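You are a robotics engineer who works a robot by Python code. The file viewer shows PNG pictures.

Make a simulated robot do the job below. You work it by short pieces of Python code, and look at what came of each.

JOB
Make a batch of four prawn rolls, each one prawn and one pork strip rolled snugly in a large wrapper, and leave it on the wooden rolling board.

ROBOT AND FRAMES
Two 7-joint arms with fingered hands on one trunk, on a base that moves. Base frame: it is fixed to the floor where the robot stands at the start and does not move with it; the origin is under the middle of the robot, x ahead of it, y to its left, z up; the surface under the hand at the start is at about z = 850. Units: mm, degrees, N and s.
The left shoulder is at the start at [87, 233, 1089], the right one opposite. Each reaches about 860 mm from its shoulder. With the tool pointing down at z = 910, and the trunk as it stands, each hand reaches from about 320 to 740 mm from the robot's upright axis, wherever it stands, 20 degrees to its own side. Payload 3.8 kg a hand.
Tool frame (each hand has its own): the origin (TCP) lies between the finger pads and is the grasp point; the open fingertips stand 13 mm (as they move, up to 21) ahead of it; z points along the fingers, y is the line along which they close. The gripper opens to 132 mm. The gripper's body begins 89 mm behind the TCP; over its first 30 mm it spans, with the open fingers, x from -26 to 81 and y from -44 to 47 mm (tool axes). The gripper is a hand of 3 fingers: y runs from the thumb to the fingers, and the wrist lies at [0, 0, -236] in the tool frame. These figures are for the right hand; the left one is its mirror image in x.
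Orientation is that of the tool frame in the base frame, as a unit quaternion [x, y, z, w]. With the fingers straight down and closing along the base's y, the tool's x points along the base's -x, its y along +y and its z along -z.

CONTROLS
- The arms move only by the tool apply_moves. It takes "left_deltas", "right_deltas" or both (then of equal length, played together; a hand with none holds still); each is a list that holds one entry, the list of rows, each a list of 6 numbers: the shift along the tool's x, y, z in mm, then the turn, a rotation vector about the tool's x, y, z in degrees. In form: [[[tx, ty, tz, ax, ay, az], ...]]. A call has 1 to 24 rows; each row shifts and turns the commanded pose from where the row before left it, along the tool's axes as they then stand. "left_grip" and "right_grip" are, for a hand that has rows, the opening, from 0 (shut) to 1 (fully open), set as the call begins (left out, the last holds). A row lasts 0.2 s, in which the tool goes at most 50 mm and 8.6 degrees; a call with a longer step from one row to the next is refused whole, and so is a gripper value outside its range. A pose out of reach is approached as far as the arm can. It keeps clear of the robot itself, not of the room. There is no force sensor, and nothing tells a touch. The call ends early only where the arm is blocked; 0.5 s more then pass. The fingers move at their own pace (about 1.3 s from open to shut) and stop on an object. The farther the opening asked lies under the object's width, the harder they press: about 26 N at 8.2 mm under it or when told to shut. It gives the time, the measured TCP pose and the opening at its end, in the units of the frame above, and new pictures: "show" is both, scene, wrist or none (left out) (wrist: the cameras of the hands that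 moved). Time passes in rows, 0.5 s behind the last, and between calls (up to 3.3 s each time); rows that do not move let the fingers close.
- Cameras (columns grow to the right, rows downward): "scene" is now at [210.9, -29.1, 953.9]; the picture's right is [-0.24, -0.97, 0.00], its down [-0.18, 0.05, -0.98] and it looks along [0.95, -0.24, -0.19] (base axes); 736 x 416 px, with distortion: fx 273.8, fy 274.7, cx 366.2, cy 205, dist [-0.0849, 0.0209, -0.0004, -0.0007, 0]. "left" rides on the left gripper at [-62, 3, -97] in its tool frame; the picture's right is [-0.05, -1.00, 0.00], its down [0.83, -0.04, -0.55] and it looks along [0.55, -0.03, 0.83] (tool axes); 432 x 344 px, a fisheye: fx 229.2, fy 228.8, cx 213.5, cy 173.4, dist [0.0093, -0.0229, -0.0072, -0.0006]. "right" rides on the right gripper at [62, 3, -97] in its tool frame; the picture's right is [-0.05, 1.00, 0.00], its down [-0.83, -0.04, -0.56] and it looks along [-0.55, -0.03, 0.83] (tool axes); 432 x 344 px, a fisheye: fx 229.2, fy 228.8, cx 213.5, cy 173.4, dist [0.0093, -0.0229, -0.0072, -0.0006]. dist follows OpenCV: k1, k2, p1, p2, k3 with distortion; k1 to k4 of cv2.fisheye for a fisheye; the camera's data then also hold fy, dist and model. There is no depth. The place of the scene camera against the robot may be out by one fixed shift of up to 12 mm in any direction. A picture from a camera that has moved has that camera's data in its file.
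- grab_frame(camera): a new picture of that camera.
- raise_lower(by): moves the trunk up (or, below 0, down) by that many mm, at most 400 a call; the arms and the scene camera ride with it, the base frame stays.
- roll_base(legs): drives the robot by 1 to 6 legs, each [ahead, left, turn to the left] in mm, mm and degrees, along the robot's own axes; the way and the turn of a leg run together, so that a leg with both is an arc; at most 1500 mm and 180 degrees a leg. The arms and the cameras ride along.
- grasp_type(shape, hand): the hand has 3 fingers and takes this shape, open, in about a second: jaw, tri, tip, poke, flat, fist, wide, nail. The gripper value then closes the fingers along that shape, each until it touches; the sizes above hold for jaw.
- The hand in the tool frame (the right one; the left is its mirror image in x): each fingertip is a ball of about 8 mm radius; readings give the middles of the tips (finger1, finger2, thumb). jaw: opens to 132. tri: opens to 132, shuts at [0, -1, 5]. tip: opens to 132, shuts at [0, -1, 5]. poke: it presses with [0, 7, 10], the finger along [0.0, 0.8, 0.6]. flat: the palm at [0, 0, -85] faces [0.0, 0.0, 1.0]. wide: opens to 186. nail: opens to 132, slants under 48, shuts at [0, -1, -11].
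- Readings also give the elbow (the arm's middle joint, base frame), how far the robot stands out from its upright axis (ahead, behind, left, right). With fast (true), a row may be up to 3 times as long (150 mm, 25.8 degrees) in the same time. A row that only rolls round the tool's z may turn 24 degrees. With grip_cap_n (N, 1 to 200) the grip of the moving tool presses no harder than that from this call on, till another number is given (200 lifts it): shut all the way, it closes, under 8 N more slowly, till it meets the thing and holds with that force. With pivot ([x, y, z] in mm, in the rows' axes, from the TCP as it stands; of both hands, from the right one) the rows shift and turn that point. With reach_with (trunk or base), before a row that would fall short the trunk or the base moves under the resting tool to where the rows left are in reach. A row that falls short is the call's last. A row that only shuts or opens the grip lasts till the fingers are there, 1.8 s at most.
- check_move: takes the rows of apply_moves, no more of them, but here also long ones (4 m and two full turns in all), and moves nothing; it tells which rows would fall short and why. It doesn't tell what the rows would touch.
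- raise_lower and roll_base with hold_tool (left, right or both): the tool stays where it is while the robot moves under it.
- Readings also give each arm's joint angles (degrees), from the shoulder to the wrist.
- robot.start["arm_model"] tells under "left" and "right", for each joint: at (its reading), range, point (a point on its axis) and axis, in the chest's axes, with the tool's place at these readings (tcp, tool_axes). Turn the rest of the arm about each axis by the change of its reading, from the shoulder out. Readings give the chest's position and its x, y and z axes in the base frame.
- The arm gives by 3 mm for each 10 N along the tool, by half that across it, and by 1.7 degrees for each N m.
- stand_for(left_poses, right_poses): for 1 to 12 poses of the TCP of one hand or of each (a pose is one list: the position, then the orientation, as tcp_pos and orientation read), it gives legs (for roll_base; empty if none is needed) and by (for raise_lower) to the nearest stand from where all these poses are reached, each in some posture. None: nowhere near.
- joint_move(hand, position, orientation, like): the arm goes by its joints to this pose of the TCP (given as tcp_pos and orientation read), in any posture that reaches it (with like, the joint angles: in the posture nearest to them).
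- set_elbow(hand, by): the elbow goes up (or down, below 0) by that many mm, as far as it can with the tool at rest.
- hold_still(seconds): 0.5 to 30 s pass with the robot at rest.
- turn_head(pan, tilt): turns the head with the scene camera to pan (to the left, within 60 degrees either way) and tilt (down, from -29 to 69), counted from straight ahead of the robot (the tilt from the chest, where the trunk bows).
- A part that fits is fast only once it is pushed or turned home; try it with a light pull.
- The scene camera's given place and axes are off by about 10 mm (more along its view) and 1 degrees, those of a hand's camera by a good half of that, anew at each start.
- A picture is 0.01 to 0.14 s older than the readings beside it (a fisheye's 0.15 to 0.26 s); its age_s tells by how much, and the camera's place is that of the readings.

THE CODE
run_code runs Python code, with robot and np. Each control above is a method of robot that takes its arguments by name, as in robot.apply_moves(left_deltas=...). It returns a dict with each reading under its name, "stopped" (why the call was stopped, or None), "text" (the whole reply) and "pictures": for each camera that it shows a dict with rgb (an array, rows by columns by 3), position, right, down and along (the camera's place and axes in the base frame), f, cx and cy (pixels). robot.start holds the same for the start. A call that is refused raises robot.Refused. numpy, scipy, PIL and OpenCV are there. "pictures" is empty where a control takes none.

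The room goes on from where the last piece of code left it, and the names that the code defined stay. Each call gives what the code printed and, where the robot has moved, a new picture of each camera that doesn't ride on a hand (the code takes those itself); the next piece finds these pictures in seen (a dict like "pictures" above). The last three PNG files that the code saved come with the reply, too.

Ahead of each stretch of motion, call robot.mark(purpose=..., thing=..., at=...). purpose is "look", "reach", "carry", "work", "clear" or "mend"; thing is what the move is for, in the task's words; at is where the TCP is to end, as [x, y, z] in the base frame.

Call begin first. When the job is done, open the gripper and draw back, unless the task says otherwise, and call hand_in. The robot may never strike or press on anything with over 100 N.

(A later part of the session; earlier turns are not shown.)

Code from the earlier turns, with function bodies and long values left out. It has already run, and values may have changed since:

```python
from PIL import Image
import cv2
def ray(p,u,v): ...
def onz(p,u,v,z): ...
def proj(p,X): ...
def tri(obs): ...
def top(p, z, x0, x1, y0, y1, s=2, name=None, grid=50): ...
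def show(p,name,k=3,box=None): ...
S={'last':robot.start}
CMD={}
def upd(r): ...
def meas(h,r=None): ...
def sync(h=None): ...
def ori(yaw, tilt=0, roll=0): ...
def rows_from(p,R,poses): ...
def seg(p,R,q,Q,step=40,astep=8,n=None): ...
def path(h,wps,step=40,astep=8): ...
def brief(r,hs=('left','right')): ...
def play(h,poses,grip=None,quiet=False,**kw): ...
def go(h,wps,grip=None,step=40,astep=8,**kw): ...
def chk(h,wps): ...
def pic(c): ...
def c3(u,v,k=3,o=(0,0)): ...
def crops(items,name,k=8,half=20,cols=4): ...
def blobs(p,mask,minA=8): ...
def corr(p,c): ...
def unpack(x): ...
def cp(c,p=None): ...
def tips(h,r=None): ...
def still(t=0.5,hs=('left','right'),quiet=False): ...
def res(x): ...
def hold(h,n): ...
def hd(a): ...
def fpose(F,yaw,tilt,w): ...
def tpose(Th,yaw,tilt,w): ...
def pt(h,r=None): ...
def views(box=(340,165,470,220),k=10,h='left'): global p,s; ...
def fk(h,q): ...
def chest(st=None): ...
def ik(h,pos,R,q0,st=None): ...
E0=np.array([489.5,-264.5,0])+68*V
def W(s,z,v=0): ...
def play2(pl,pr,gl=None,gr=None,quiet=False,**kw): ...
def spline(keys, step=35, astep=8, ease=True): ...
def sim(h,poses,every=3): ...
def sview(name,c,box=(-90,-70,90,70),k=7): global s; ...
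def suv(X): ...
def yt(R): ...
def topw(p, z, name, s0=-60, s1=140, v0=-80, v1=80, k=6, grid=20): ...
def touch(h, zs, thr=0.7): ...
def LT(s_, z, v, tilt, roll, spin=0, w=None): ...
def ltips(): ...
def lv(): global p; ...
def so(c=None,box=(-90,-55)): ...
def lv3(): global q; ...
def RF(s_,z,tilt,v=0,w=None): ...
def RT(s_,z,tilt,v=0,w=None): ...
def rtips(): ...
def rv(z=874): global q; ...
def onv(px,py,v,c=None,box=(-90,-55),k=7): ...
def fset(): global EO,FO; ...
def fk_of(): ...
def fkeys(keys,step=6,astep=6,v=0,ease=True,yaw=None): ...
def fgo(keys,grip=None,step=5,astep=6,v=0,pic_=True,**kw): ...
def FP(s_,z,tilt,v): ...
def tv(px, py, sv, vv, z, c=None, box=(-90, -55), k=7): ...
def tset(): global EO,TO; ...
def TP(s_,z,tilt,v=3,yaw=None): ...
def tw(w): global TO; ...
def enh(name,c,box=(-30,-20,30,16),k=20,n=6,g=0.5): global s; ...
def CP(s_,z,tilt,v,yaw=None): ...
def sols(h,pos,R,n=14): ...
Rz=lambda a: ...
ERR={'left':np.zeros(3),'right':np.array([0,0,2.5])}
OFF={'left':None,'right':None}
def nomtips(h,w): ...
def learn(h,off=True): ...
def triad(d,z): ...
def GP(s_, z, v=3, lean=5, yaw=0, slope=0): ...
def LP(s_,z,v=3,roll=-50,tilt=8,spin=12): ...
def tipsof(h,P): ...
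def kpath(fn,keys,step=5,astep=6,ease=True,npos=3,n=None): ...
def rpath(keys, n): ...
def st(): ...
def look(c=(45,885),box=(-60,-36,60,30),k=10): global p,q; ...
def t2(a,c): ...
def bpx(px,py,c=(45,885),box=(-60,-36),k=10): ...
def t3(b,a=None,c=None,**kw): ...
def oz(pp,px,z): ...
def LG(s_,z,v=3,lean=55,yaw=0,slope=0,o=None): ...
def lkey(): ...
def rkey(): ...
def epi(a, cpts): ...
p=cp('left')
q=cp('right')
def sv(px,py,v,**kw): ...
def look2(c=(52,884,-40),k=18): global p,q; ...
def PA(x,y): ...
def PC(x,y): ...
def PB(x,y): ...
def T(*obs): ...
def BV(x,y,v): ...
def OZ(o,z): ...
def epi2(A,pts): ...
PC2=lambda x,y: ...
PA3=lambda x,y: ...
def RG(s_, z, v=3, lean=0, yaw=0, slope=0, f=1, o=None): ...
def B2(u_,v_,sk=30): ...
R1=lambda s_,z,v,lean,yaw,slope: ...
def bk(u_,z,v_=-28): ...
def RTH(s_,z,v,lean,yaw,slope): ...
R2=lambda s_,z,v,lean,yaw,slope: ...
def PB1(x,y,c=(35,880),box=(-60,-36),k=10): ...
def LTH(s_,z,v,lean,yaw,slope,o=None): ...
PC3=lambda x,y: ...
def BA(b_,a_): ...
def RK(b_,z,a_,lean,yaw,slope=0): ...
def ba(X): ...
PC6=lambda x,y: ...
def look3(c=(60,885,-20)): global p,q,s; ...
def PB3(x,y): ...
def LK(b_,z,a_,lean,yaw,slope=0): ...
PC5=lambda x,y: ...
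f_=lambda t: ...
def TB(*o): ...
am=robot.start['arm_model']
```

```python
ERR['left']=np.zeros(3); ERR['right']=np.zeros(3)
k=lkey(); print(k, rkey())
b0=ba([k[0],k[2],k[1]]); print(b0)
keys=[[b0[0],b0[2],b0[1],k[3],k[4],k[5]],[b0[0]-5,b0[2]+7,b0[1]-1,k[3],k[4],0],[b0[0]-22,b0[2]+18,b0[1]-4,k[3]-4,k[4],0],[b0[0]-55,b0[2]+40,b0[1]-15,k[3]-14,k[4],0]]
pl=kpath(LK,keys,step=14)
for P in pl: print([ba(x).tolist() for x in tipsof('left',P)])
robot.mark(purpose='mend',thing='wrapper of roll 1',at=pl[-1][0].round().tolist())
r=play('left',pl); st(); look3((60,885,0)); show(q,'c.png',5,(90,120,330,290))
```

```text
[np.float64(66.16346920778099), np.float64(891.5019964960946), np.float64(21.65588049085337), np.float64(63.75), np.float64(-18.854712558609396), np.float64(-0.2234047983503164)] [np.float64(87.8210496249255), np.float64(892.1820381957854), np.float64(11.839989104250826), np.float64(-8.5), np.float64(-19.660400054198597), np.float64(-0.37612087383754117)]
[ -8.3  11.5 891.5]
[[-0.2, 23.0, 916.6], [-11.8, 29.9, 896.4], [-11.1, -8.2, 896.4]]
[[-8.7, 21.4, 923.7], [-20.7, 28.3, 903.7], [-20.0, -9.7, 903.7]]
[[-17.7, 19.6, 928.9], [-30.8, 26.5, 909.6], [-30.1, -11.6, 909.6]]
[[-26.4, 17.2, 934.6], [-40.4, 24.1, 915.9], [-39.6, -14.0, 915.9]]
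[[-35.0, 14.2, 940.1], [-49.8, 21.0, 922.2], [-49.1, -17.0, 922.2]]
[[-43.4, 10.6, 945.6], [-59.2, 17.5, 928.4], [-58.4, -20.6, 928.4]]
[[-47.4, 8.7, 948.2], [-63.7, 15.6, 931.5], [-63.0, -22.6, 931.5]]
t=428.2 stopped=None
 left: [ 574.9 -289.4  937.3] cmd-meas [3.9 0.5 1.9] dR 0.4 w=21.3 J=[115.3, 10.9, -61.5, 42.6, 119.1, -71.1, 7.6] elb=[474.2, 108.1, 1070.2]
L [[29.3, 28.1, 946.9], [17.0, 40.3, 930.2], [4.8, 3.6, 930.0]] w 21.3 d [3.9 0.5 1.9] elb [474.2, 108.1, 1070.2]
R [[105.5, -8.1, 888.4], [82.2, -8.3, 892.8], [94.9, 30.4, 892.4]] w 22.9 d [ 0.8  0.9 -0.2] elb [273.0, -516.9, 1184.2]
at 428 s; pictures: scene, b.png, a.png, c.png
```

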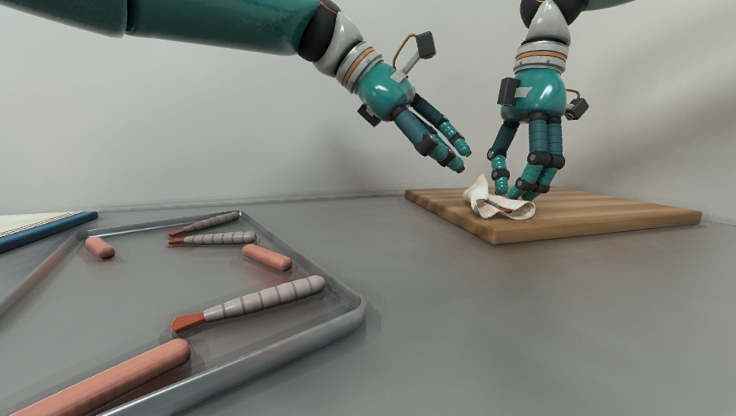

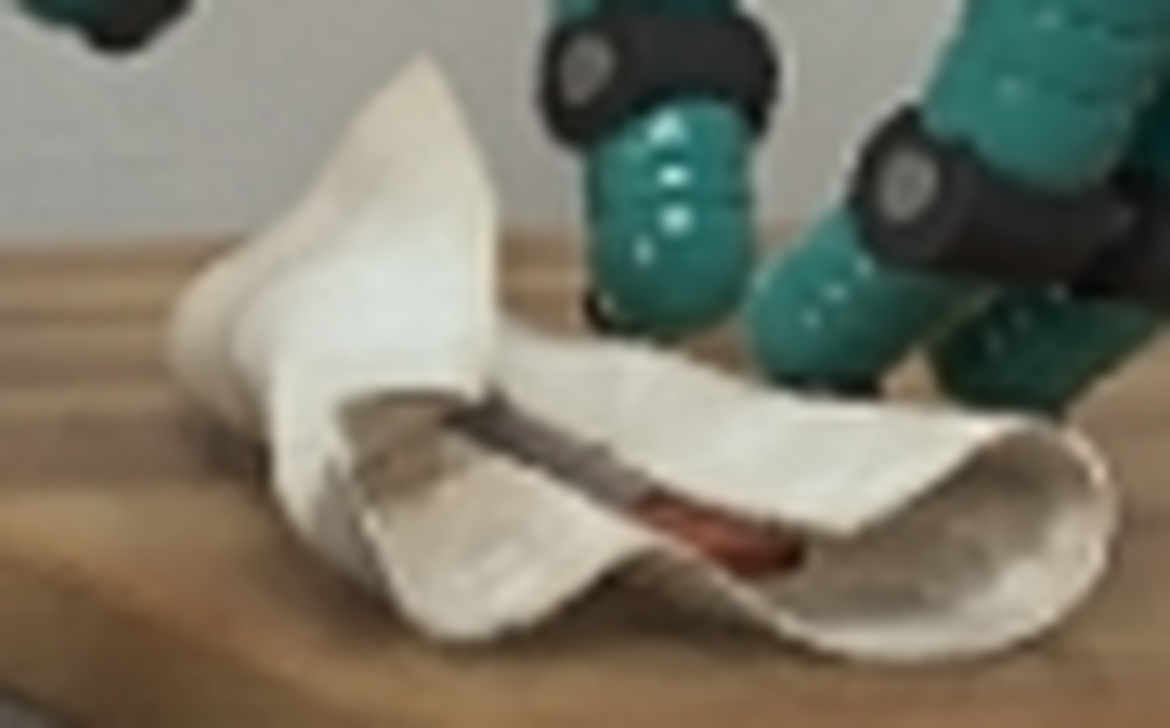

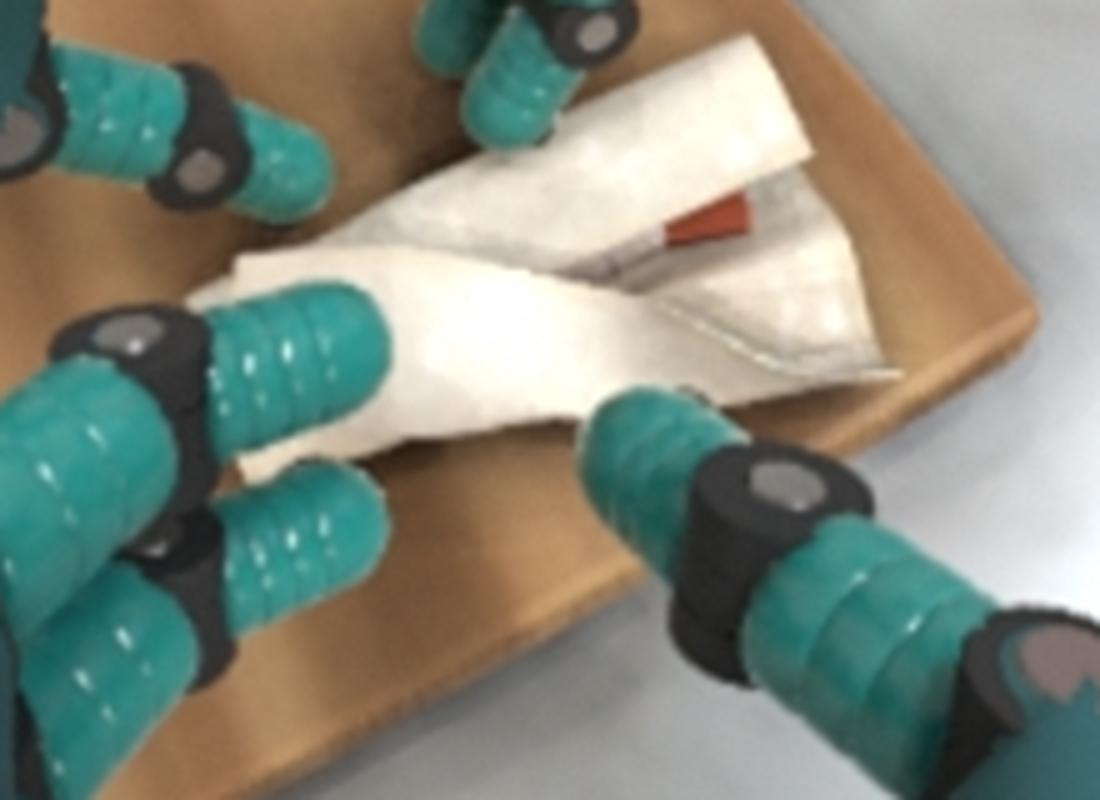

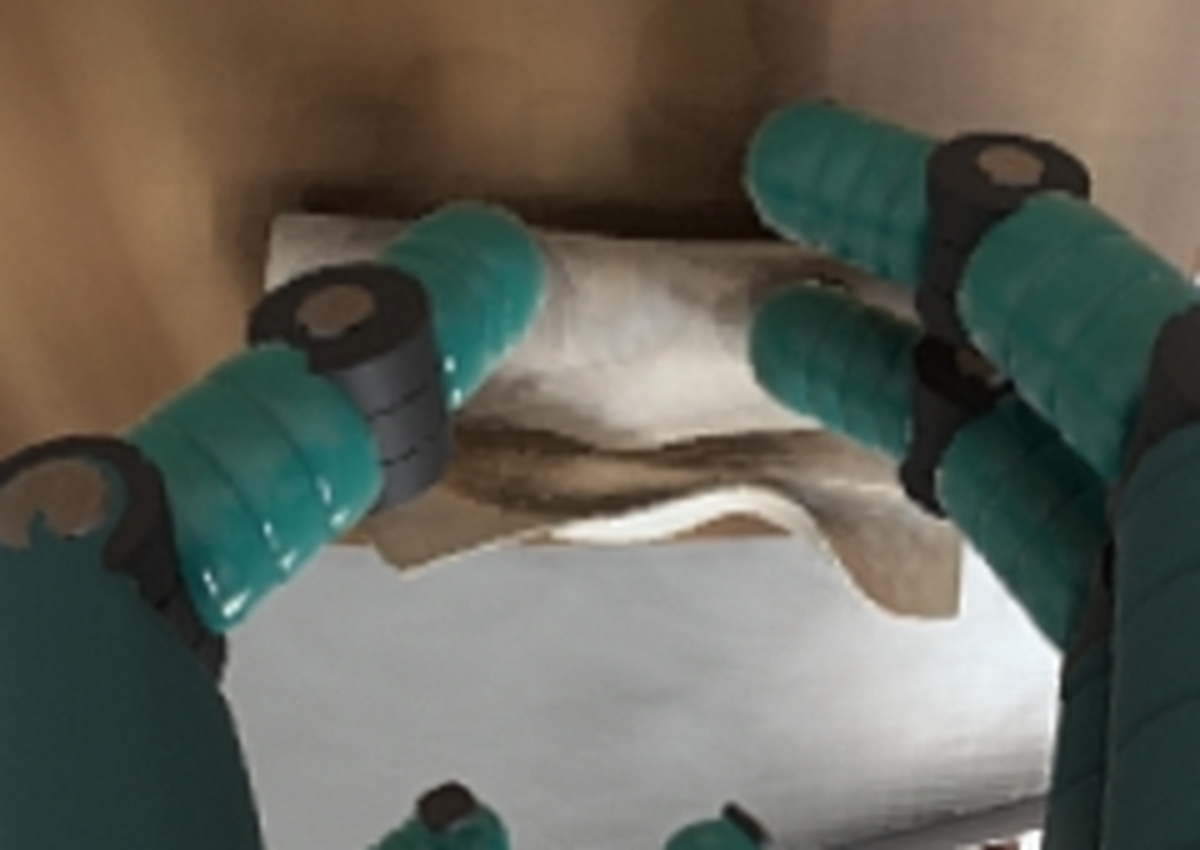

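```python
learn('left'); learn('right'); print(ERR,OFF)
print('flap near corner',TB(PB3(855,530),PA(812,152)))
print('fan end',TB(PB3(775,555),PA(748,215)),'fan root',TB(PB3(645,505),PA(668,238)),'body',TB(PB3(480,415),PA(580,275)))
print('tail near corner',TB(PB3(335,450),PA(903,375),PC5(958,612)))
print('tail far corner',TB(PB3(422,55),PA(238,256),PC5(405,575)))
print('tail mid',TB(PB3(482,395),PA(640,295),PC5(770,490)))
print('ruck',TB(PB3(640,548),PA(830,215)))
print('rear near',TB(PB3(1100,480),PA(750,35)))
print('foot near',TB(PB3(440,632),PA(868,345)))
print('rear far',TB(PA(186,302),PC5(275,218)))
print('board corner',suv(onz(*PA(1040,320),868)).round(1))
topw(p,877,'a.png',-20,120,-90,90,6,10); topw(q,880,'c.png',-20,120,-90,90,6,10)
```

```text
{'left': array([3.9, 0.5, 1.9]), 'right': array([ 0.8,  0.9, -0.2])} {'left': array([[-12.3,  18.1,   5.4],
       [ 11.8,  18.1,   5.1],
       [ -0.5, -18.6,   4.4]]), 'right': array([[ 11.8,  18.5,   5.6],
       [-11.8,  19.3,   4.5],
       [ -0.1, -19.7,   4.1]])}
flap near corner (array([  1.6, -58.9, 881.3]), np.float64(0.4))
fan end (array([ -2.5, -46.6, 875.2]), np.float64(1.8)) fan root (array([ -7.4, -31.5, 877.2]), np.float64(0.3)) body (array([-16.6, -15.7, 883.3]), np.float64(2.7))
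tail near corner (array([-42.8, -62.9, 887. ]), np.float64(1.6))
tail far corner (array([-14.5,  30. , 913.6]), np.float64(1.3))
tail mid (array([-20.8, -23. , 884.9]), np.float64(2.2))
ruck (array([-13.6, -58.3, 880.3]), np.float64(3.2))
rear near (array([ 24.5, -53.6, 885.7]), np.float64(1.1))
foot near (array([-32.3, -60.7, 871.8]), np.float64(1.2))
rear far (array([  2.9,  55.8, 877. ]), np.float64(1.4))
board corner [  9.3 -69.1 868. ]
at 428 s; pictures: a.png, c.png
```

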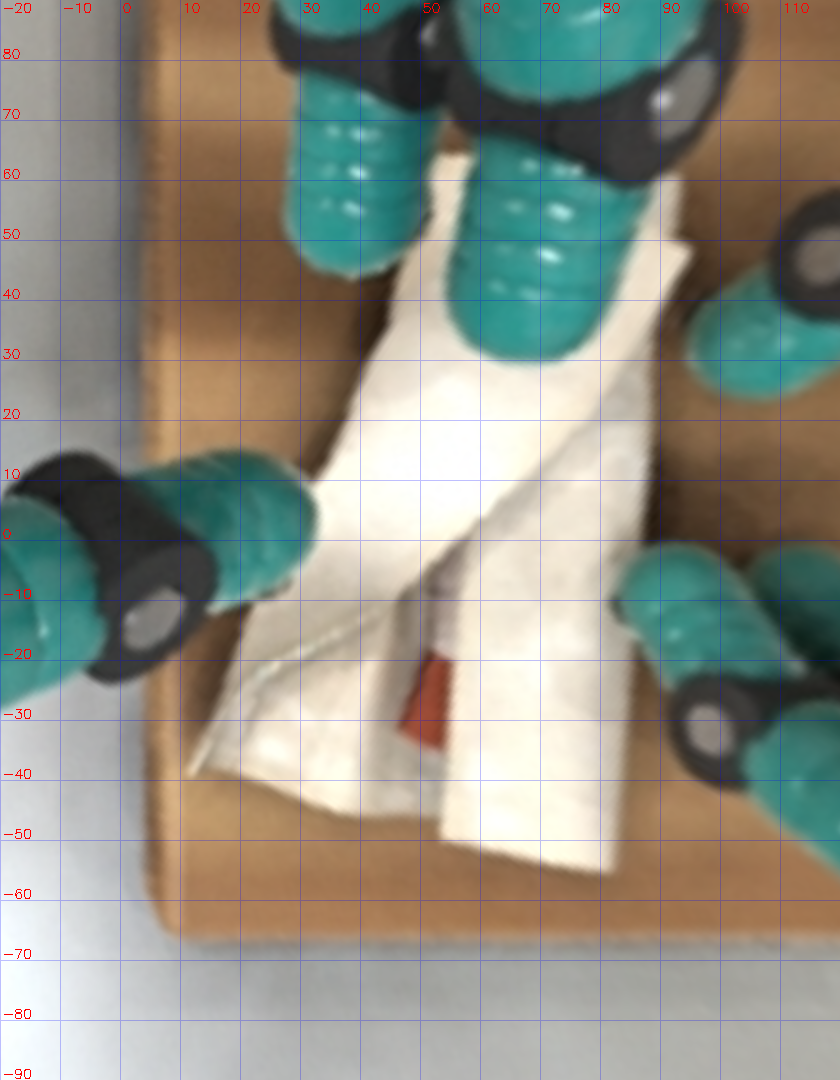

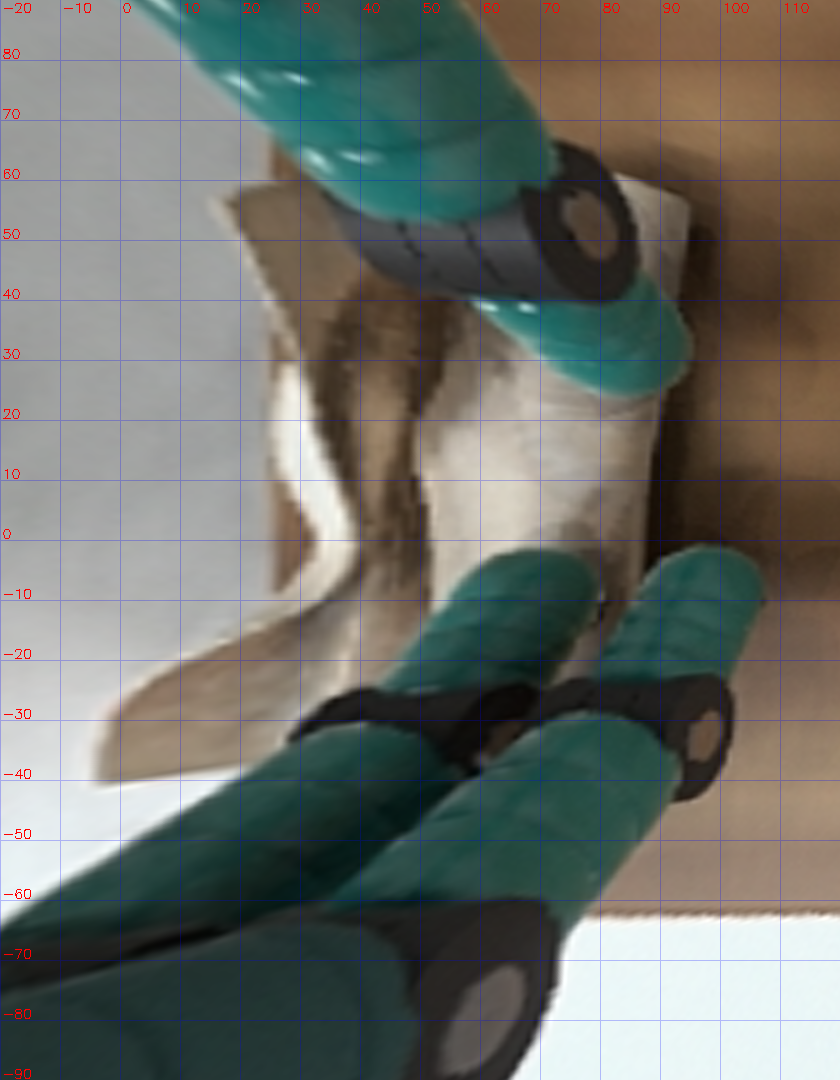

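```python
import shutil
print(shutil.which('gcc'),shutil.which('cc'),shutil.which('g++'))
try:
    import numba; print('numba')
except Exception as e: print(e)
ims=[cp('scene')['rgb'].astype(float) for i in range(12)]
im=np.mean(ims,0); s=cp('scene'); uv=proj(s,W(62,877,-40))[0].astype(int)
box=(-26,-16,26,14); sub=im[uv[1]+box[1]:uv[1]+box[3],uv[0]+box[0]:uv[0]+box[2]]
a=255*(sub/255)**0.6; g=a.mean(2,keepdims=True); a=np.clip(g+(a-g)*3,0,255)
k=22; I=np.ascontiguousarray(np.array(Image.fromarray(a.astype(np.uint8)).resize((sub.shape[1]*k,sub.shape[0]*k),Image.BICUBIC)))
for s_ in (62,70,78):
    for v_ in (-30,-15,0):
        u=(proj(s,W(s_,874,v_))[0]-uv-box[:2]+0.5)*k
        cv2.circle(I,tuple(u.astype(int)),3,(0,0,255),-1); cv2.putText(I,f'{s_},{v_}',tuple(u.astype(int)+[3,-3]),0,0.4,(0,0,255),1)
Image.fromarray(I).save('b.png')
ims=[cp('right')['rgb'].astype(float) for i in range(8)]; q=cp('right'); q['rgb']=np.mean(ims,0).astype(np.uint8); topw(q,882,'c.png',20,110,-30,70,9,10)
ims=[cp('left')['rgb'].astype(float) for i in range(8)]; p=cp('left'); x=np.mean(ims,0); p['rgb']=(255*np.clip((x-140)/115,0,1)**1.5).astype(np.uint8); topw(p,882,'a.png',0,110,-60,70,8,10)
```

```text
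None None None
No module named 'numba'
at 428 s; pictures: b.png, c.png, a.png
```

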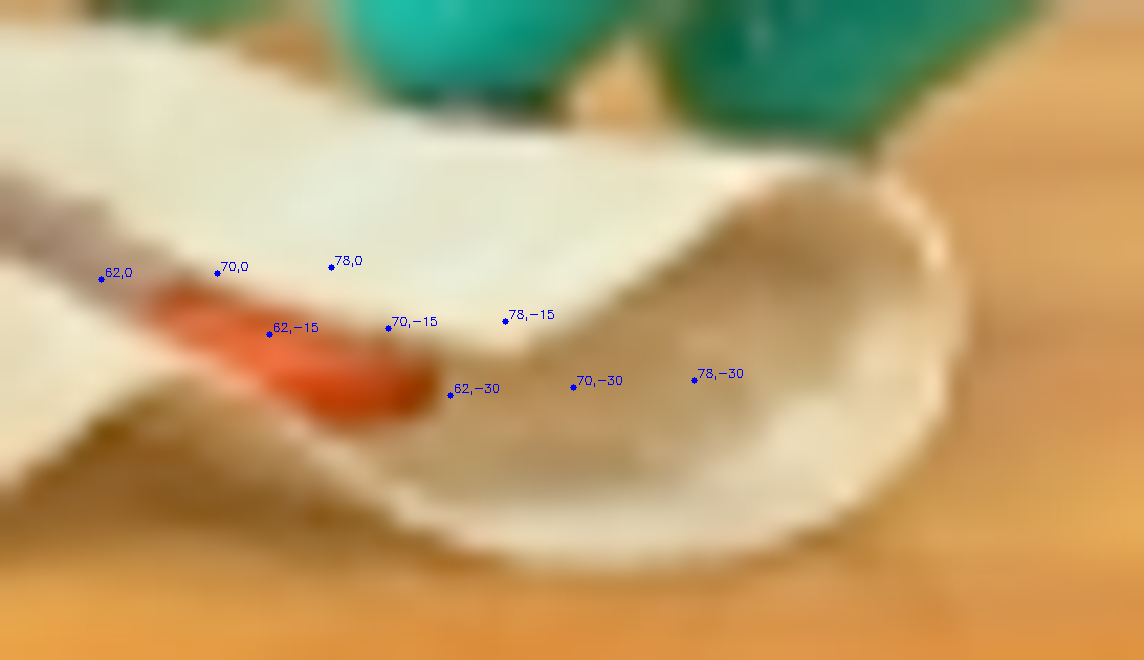

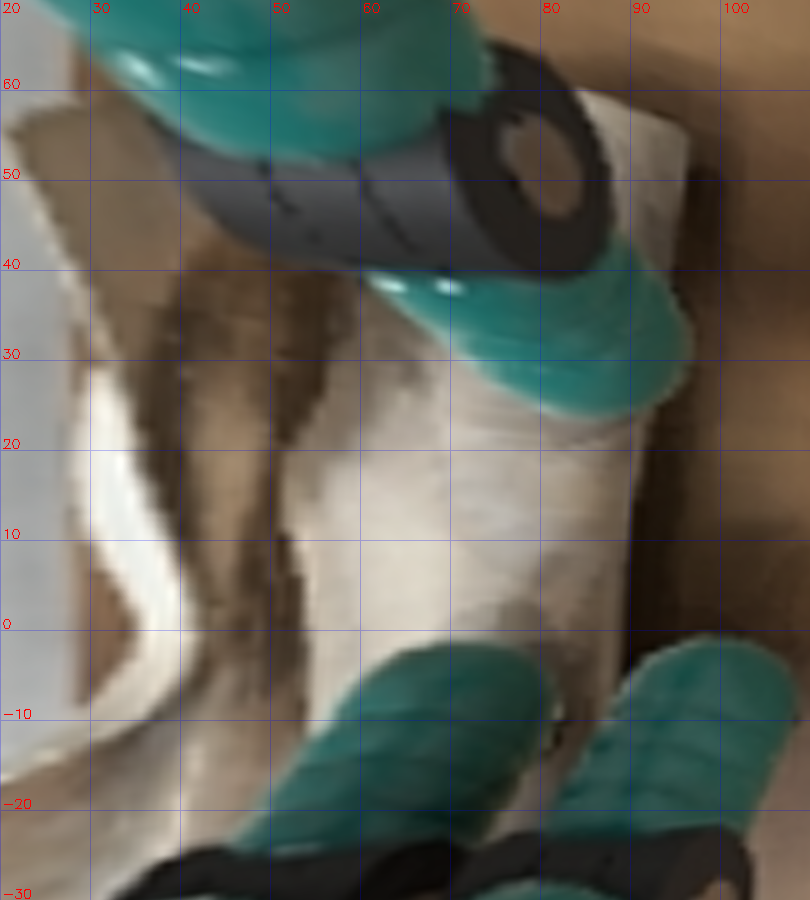

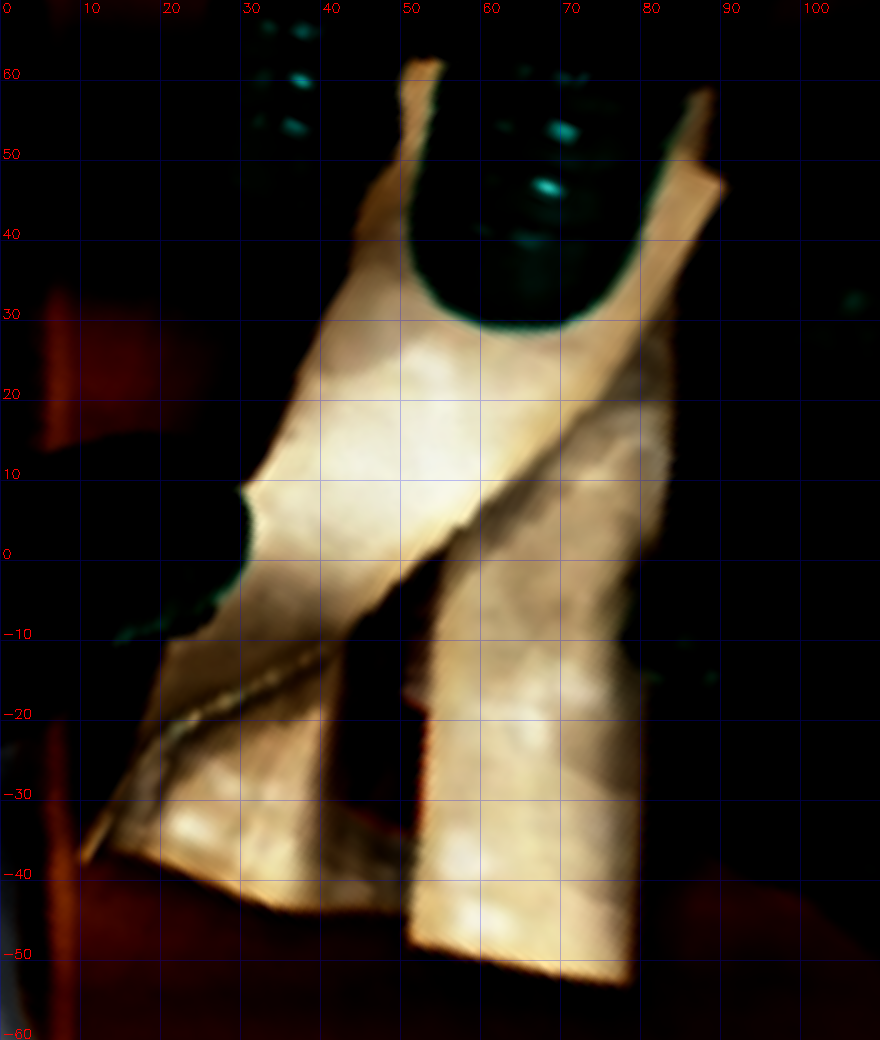

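```python
k=rkey(); print(np.round(k,1))
keys=[k,[k[0]-2,897,k[2],-7,-18,0],[78,899.5,12.5,-6,-15,0],[72.5,897,13,-5,-13,0],[72,890.5,13,-5,-13,0]]
pr=kpath(R2,keys,step=6)
for P in pr: print(tipsof('right',P))
robot.mark(purpose='mend',thing='wrapper of roll 1',at=pr[-1][0].round().tolist())
r=play('right',pr); st(); look3((60,885,0)); show(q,'c.png',5,(90,120,330,290))
```

```text
[ 88.6 892.6  11.   -8.2 -18.1  -0.6]
[[104.7, -8.0, 891.1], [81.5, -8.4, 895.2], [94.1, 30.4, 895.1]]
[[101.1, -7.4, 894.7], [77.8, -8.0, 898.4], [89.8, 30.8, 898.4]]
[[96.6, -5.8, 895.9], [73.3, -7.2, 899.5], [84.0, 32.1, 899.5]]
[[92.2, -4.7, 894.9], [68.8, -6.9, 898.1], [78.2, 32.7, 898.1]]
[[90.8, -4.5, 890.1], [67.5, -6.8, 893.2], [76.6, 32.8, 893.2]]
[[90.7, -4.5, 887.4], [67.4, -6.8, 890.5], [76.6, 32.8, 890.5]]
t=429.8 stopped=None
 right: [ 558.3 -353.3  895.6] cmd-meas [-0.9 -0.9 -1.5] dR 0.2 w=22.9 J=[130.3, 88.8, -106.0, 103.1, 109.7, -73.8, -142.2] elb=[289.8, -508.2, 1187.1]
L [[29.1, 28.2, 946.9], [16.9, 40.5, 930.2], [4.5, 3.8, 930.0]] w 21.3 d [3.7 0.3 1.9] elb [474.2, 108.1, 1070.2]
R [[88.7, -3.1, 888.7], [65.3, -5.5, 891.8], [74.5, 34.2, 891.9]] w 22.9 d [-0.9 -0.9 -1.5] elb [289.8, -508.2, 1187.1]
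at 430 s; pictures: scene, b.png, a.png, c.png
```

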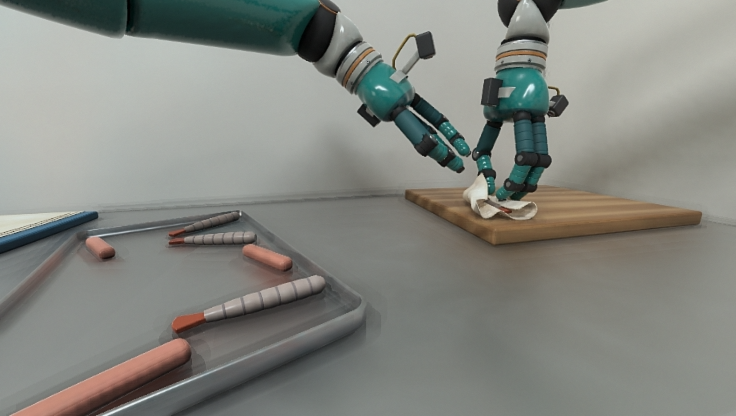

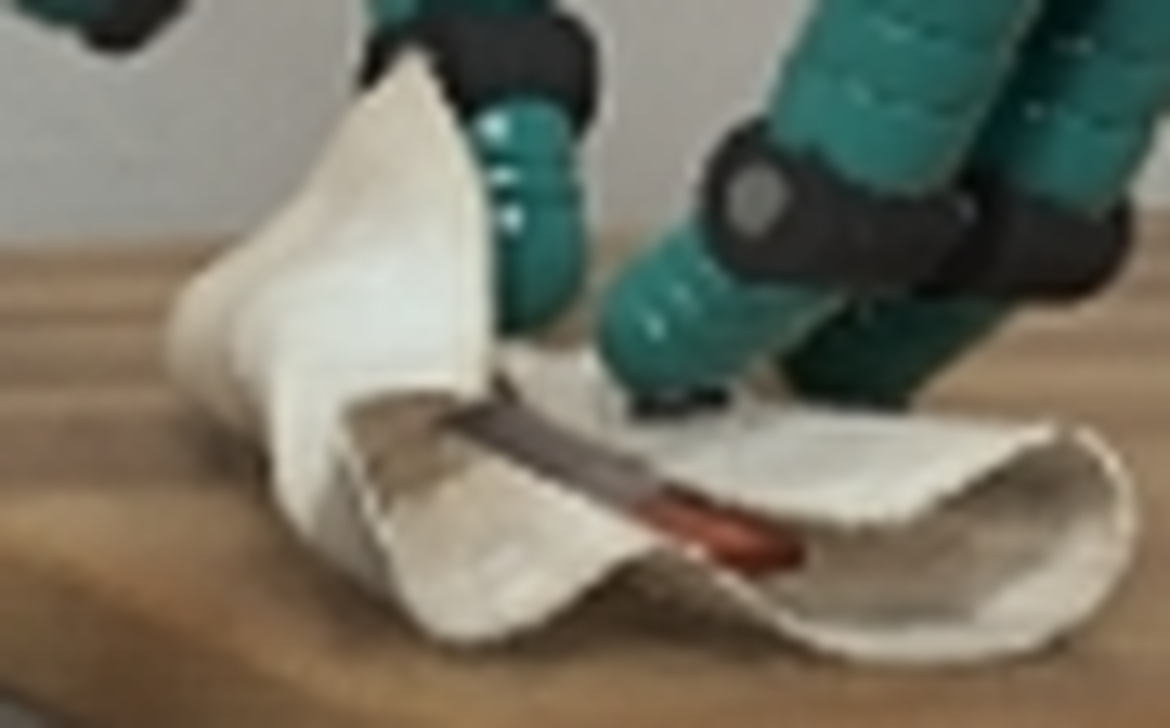

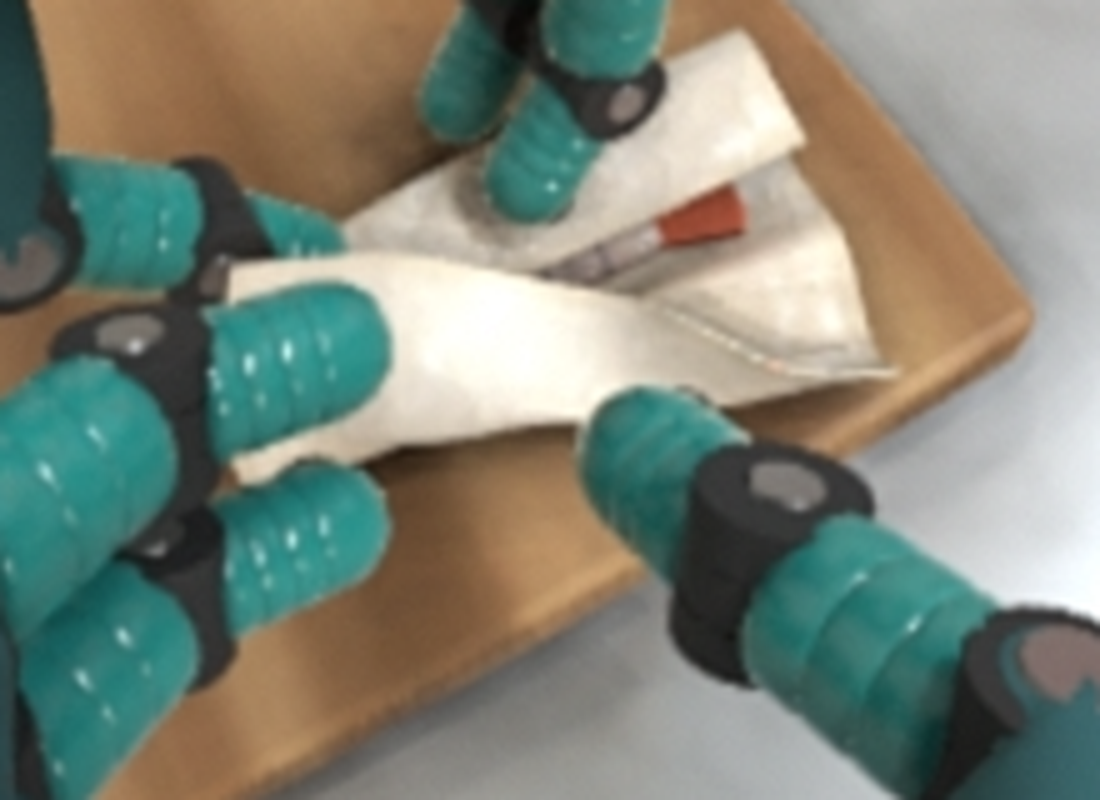

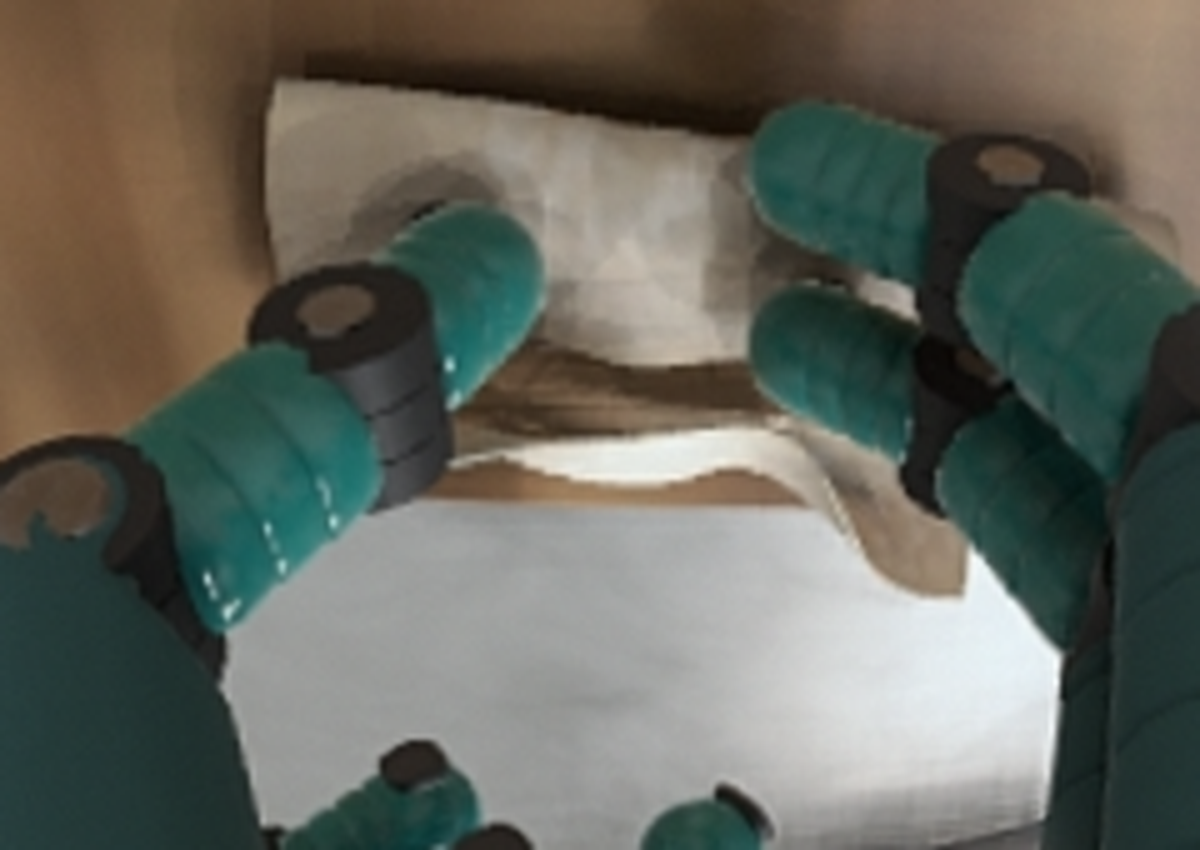

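```python
def curve3(A,B,n=9,m=200):
    # A,B: lists of obs (p,u,v) along the same edge in two cameras
    def res(C,k):
        P=np.array([[c[1],c[2]] for c in C]); L=np.r_[0,np.cumsum(np.linalg.norm(np.diff(P,axis=0),axis=1))]; t=np.linspace(0,L[-1],k)
        return [(C[0][0],np.interp(x,L,P[:,0]),np.interp(x,L,P[:,1])) for x in t]
    out=[]; Bs=res(B,m)
    for a in res(A,n):
        best=min((tri([a,b]) for b in Bs),key=lambda r:max(r[1])); out.append(np.r_[suv(best[0]),max(best[1])])
    return np.array(out).round(1)
print(curve3([PA(640,297),PA(700,327),PA(760,360),PA(790,372),PA(893,375)],[PC5(775,420),PC5(830,500),PC5(870,570),PC5(900,592),PC5(962,595)]))
print('corner',T(PB3(340,440),PA(893,375),PC5(962,595)))
print('flap corner',T(PB3(880,528),PA(803,140)),'fan',T(PB3(775,555),PA(745,210)),T(PB3(645,500),PA(660,236)))
def hand_spheres(h,P,w=20):
    m=1 if h=='right' else -1; y=w/2+9; L=[]
    for x,sg in ((12,1),(-12,1),(0,-1)):
        L+=[([x,sg*y,5],9),([x,sg*(y+9),-6],9),([x,sg*(y+19),-18],12),([x,sg*(y+20),-35],11),([x,sg*(y+17),-55],13),([x,sg*30,-80],13)]
    L+=[([0,0,-115],46),([0,0,-165],42),([0,0,-236],45),([62*m,3,-97],24),([45*m,3,-125],14),([0,58,-140],22)]
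    return [(P[0]+P[1].apply(c),r) for c,r in L]
def gap(Pl,Pr,wl=20,wr=22):
    A=hand_spheres('left',Pl,wl); B=hand_spheres('right',Pr,wr)
    g=min((np.linalg.norm(a-b)-ra-rb,i,j) for i,(a,ra) in enumerate(A) for j,(b,rb) in enumerate(B)); return round(g[0],1),g[1],g[2]
print(gap(CMD['left'],CMD['right']))
print(S['last']["left joints allow a turn about the tool's z of"],S['last']["right joints allow a turn about the tool's z of"], am['right']['range'])
sview('b.png',W(40,930,0),(-130,-110,110,50),5)
```

```text
[[ 41.3  -8.1 886.3   0. ]
 [ 36.5 -10.8 886.    0. ]
 [ 31.8 -13.5 885.9   0. ]
 [ 27.1 -16.  885.8   0. ]
 [ 22.4 -18.5 885.7   0. ]
 [ 17.8 -21.3 886.8   0. ]
 [ 14.6 -25.4 887.9   0. ]
 [ 11.9 -29.9 887.4   0. ]
 [  9.5 -34.7 886.    0. ]]
corner (array([  9.2, -35.7, 887.4]), np.float64(2.6))
flap corner (array([ 53.9, -47.8, 881.4]), np.float64(0.4)) fan (array([ 52.2, -34.6, 875.3]), np.float64(1.5)) (array([ 52.9, -18. , 877.4]), np.float64(0.4))
(np.float64(29.5), 8, 18)
Traceback (most recent call last):
  File "code210", line 24, in <module>
    print(S['last']["left joints allow a turn about the tool's z of"],S['last']["right joints allow a turn about the tool's z of"], am['right']['range'])
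          ~~~~~~~~~^^^^^^^^^^^^^^^^^^^^^^^^^^^^^^^^^^^^^^^^^^^^^^^^^^
KeyError: "left joints allow a turn about the tool's z of"
at 430 s; pictures: none, as the robot has not moved
```

```python
keys=[[72,890.5,13,-5,-13,0],[71,889.6,13,-5,-13,0],[37,889.6,14,-5,-6,0]]
pr=kpath(R2,keys,step=7)
robot.mark(purpose='mend',thing='wrapper of roll 1',at=pr[-1][0].round().tolist())
print(gap(CMD['left'],pr[-1]))
pl=[]
if gap(CMD['left'],pr[-1])[0]<15:
    k=lkey(); pl=kpath(LG,[k,[k[0]-45,k[1]-8,k[2]-20,52,-5,0]],n=len(pr)); print([gap(a,b)[0] for a,b in zip(pl,pr)])
r=play2(pl,pr); st(); look3((25,885,0)); show(q,'c.png',5,(90,120,330,290))
```

```text
(np.float64(-1.5), 7, 16)
[np.float64(32.6), np.float64(33.5), np.float64(34.4), np.float64(35.3), np.float64(36.4), np.float64(37.5), np.float64(41.4)]
t=431.7 stopped=None
 left: [ 562.9 -239.3  929.6] cmd-meas [ 3.6 -1.8  1.6] dR 0.2 w=21.3 J=[106.4, 29.3, -64.4, 78.1, 110.3, -51.9, 32.9] elb=[497.6, 218.7, 1048.2]
 right: [ 563.9 -317.2  895.4] cmd-meas [ 1.  -2.7 -2.2] dR 0.1 w=20.8 J=[130.5, 84.0, -105.7, 103.4, 110.5, -72.8, -144.7] elb=[310.7, -493.6, 1190.7]
L [[-21.1, 12.2, 940.2], [-34.8, 21.1, 922.4], [-38.1, -17.4, 922.4]] w 21.3 d [ 3.6 -1.8  1.6] elb [497.6, 218.7, 1048.2]
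R [[54.2, -1.9, 888.5], [31.4, -7.1, 891.6], [35.1, 33.0, 892.2]] w 20.8 d [ 1.  -2.7 -2.2] elb [310.7, -493.6, 1190.7]
at 432 s; pictures: scene, b.png, a.png, c.png
```

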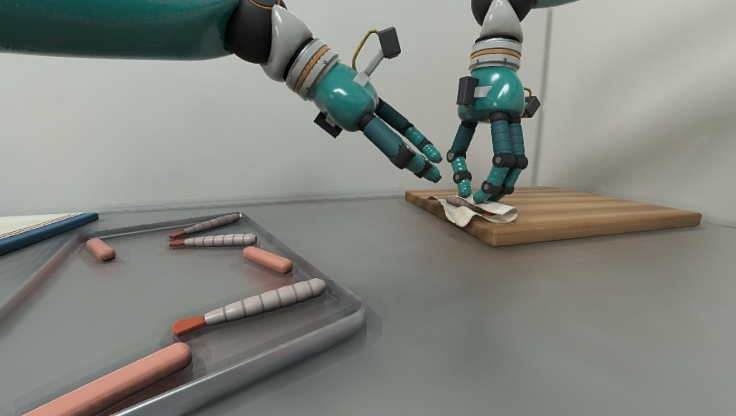

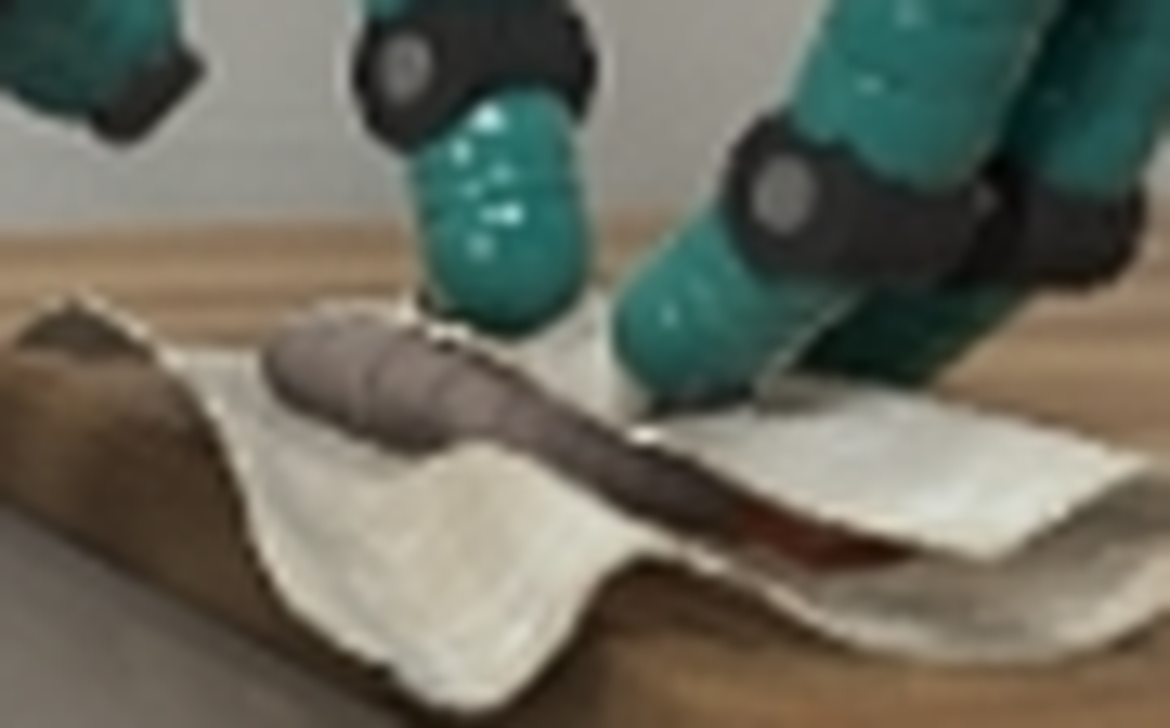

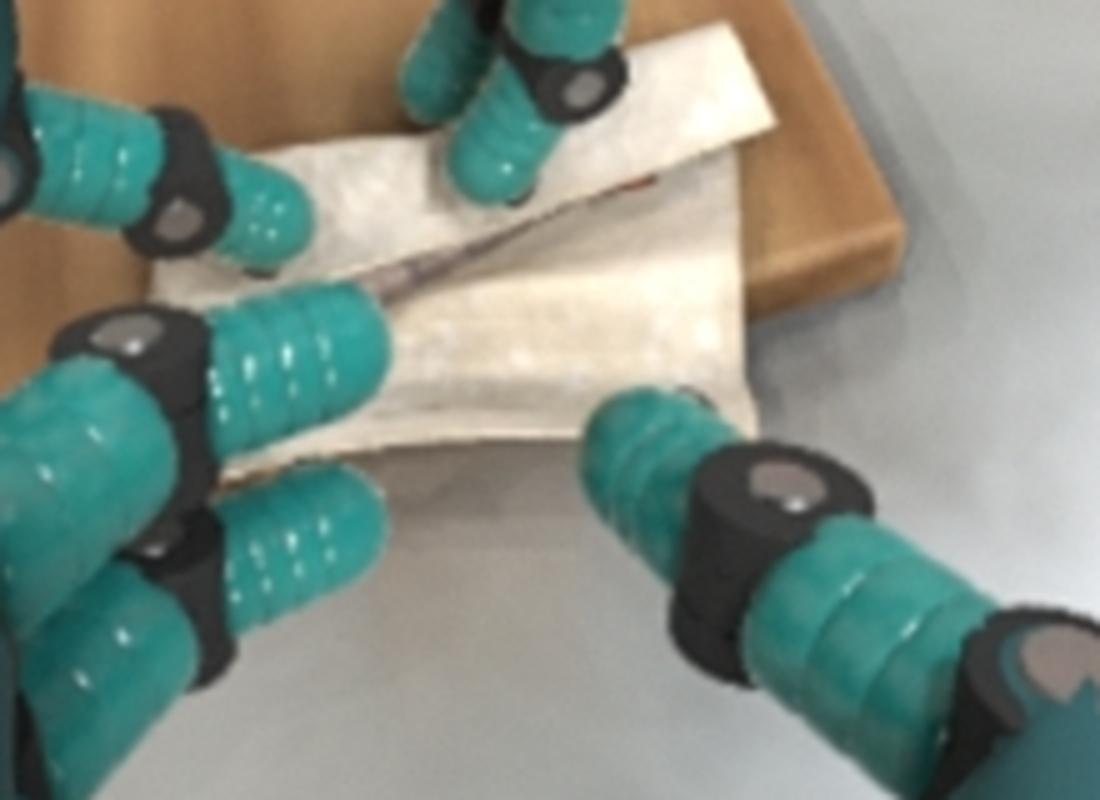

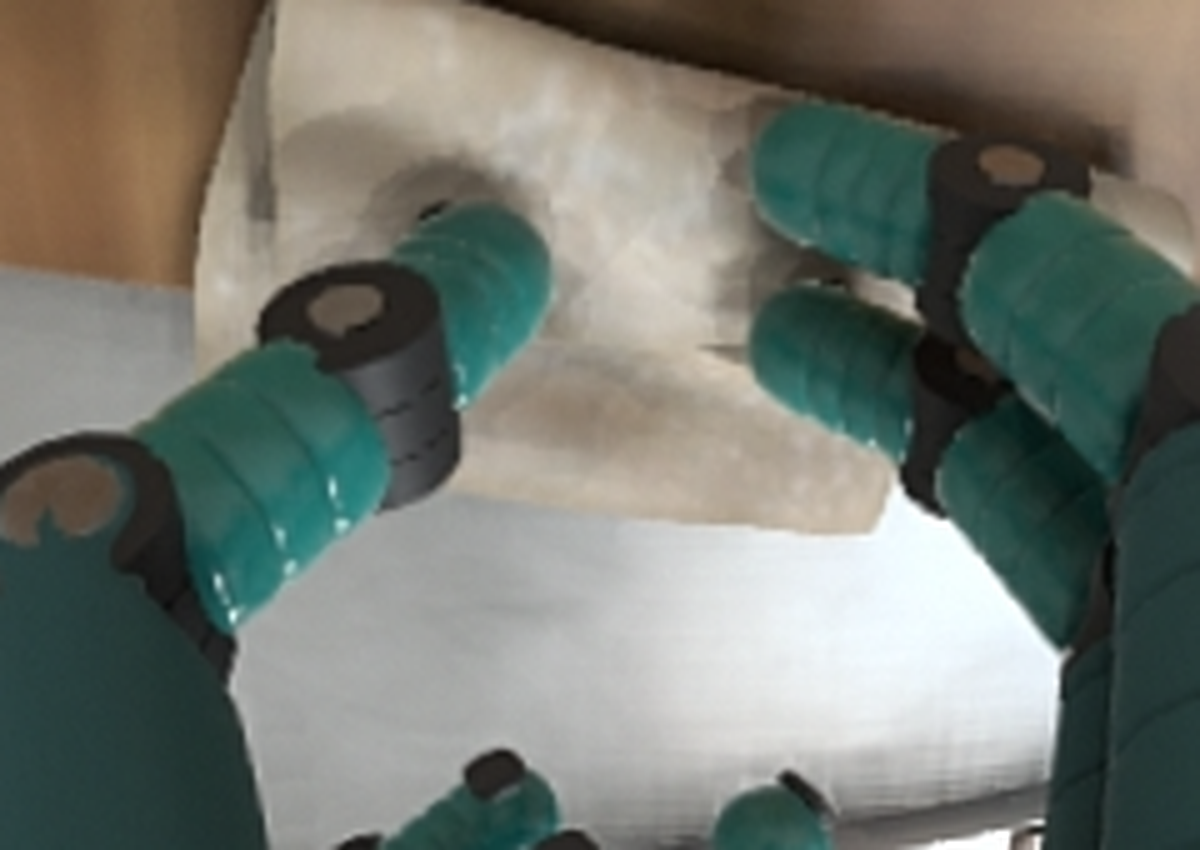

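```python
topw(p,876,'a.png',-50,90,-80,90,6,10); topw(q,878,'c.png',-50,90,-80,90,6,10); sview('b.png',W(20,875,0),(-55,-28,65,32),10)
```

```text
at 435 s; pictures: a.png, c.png, b.png
```

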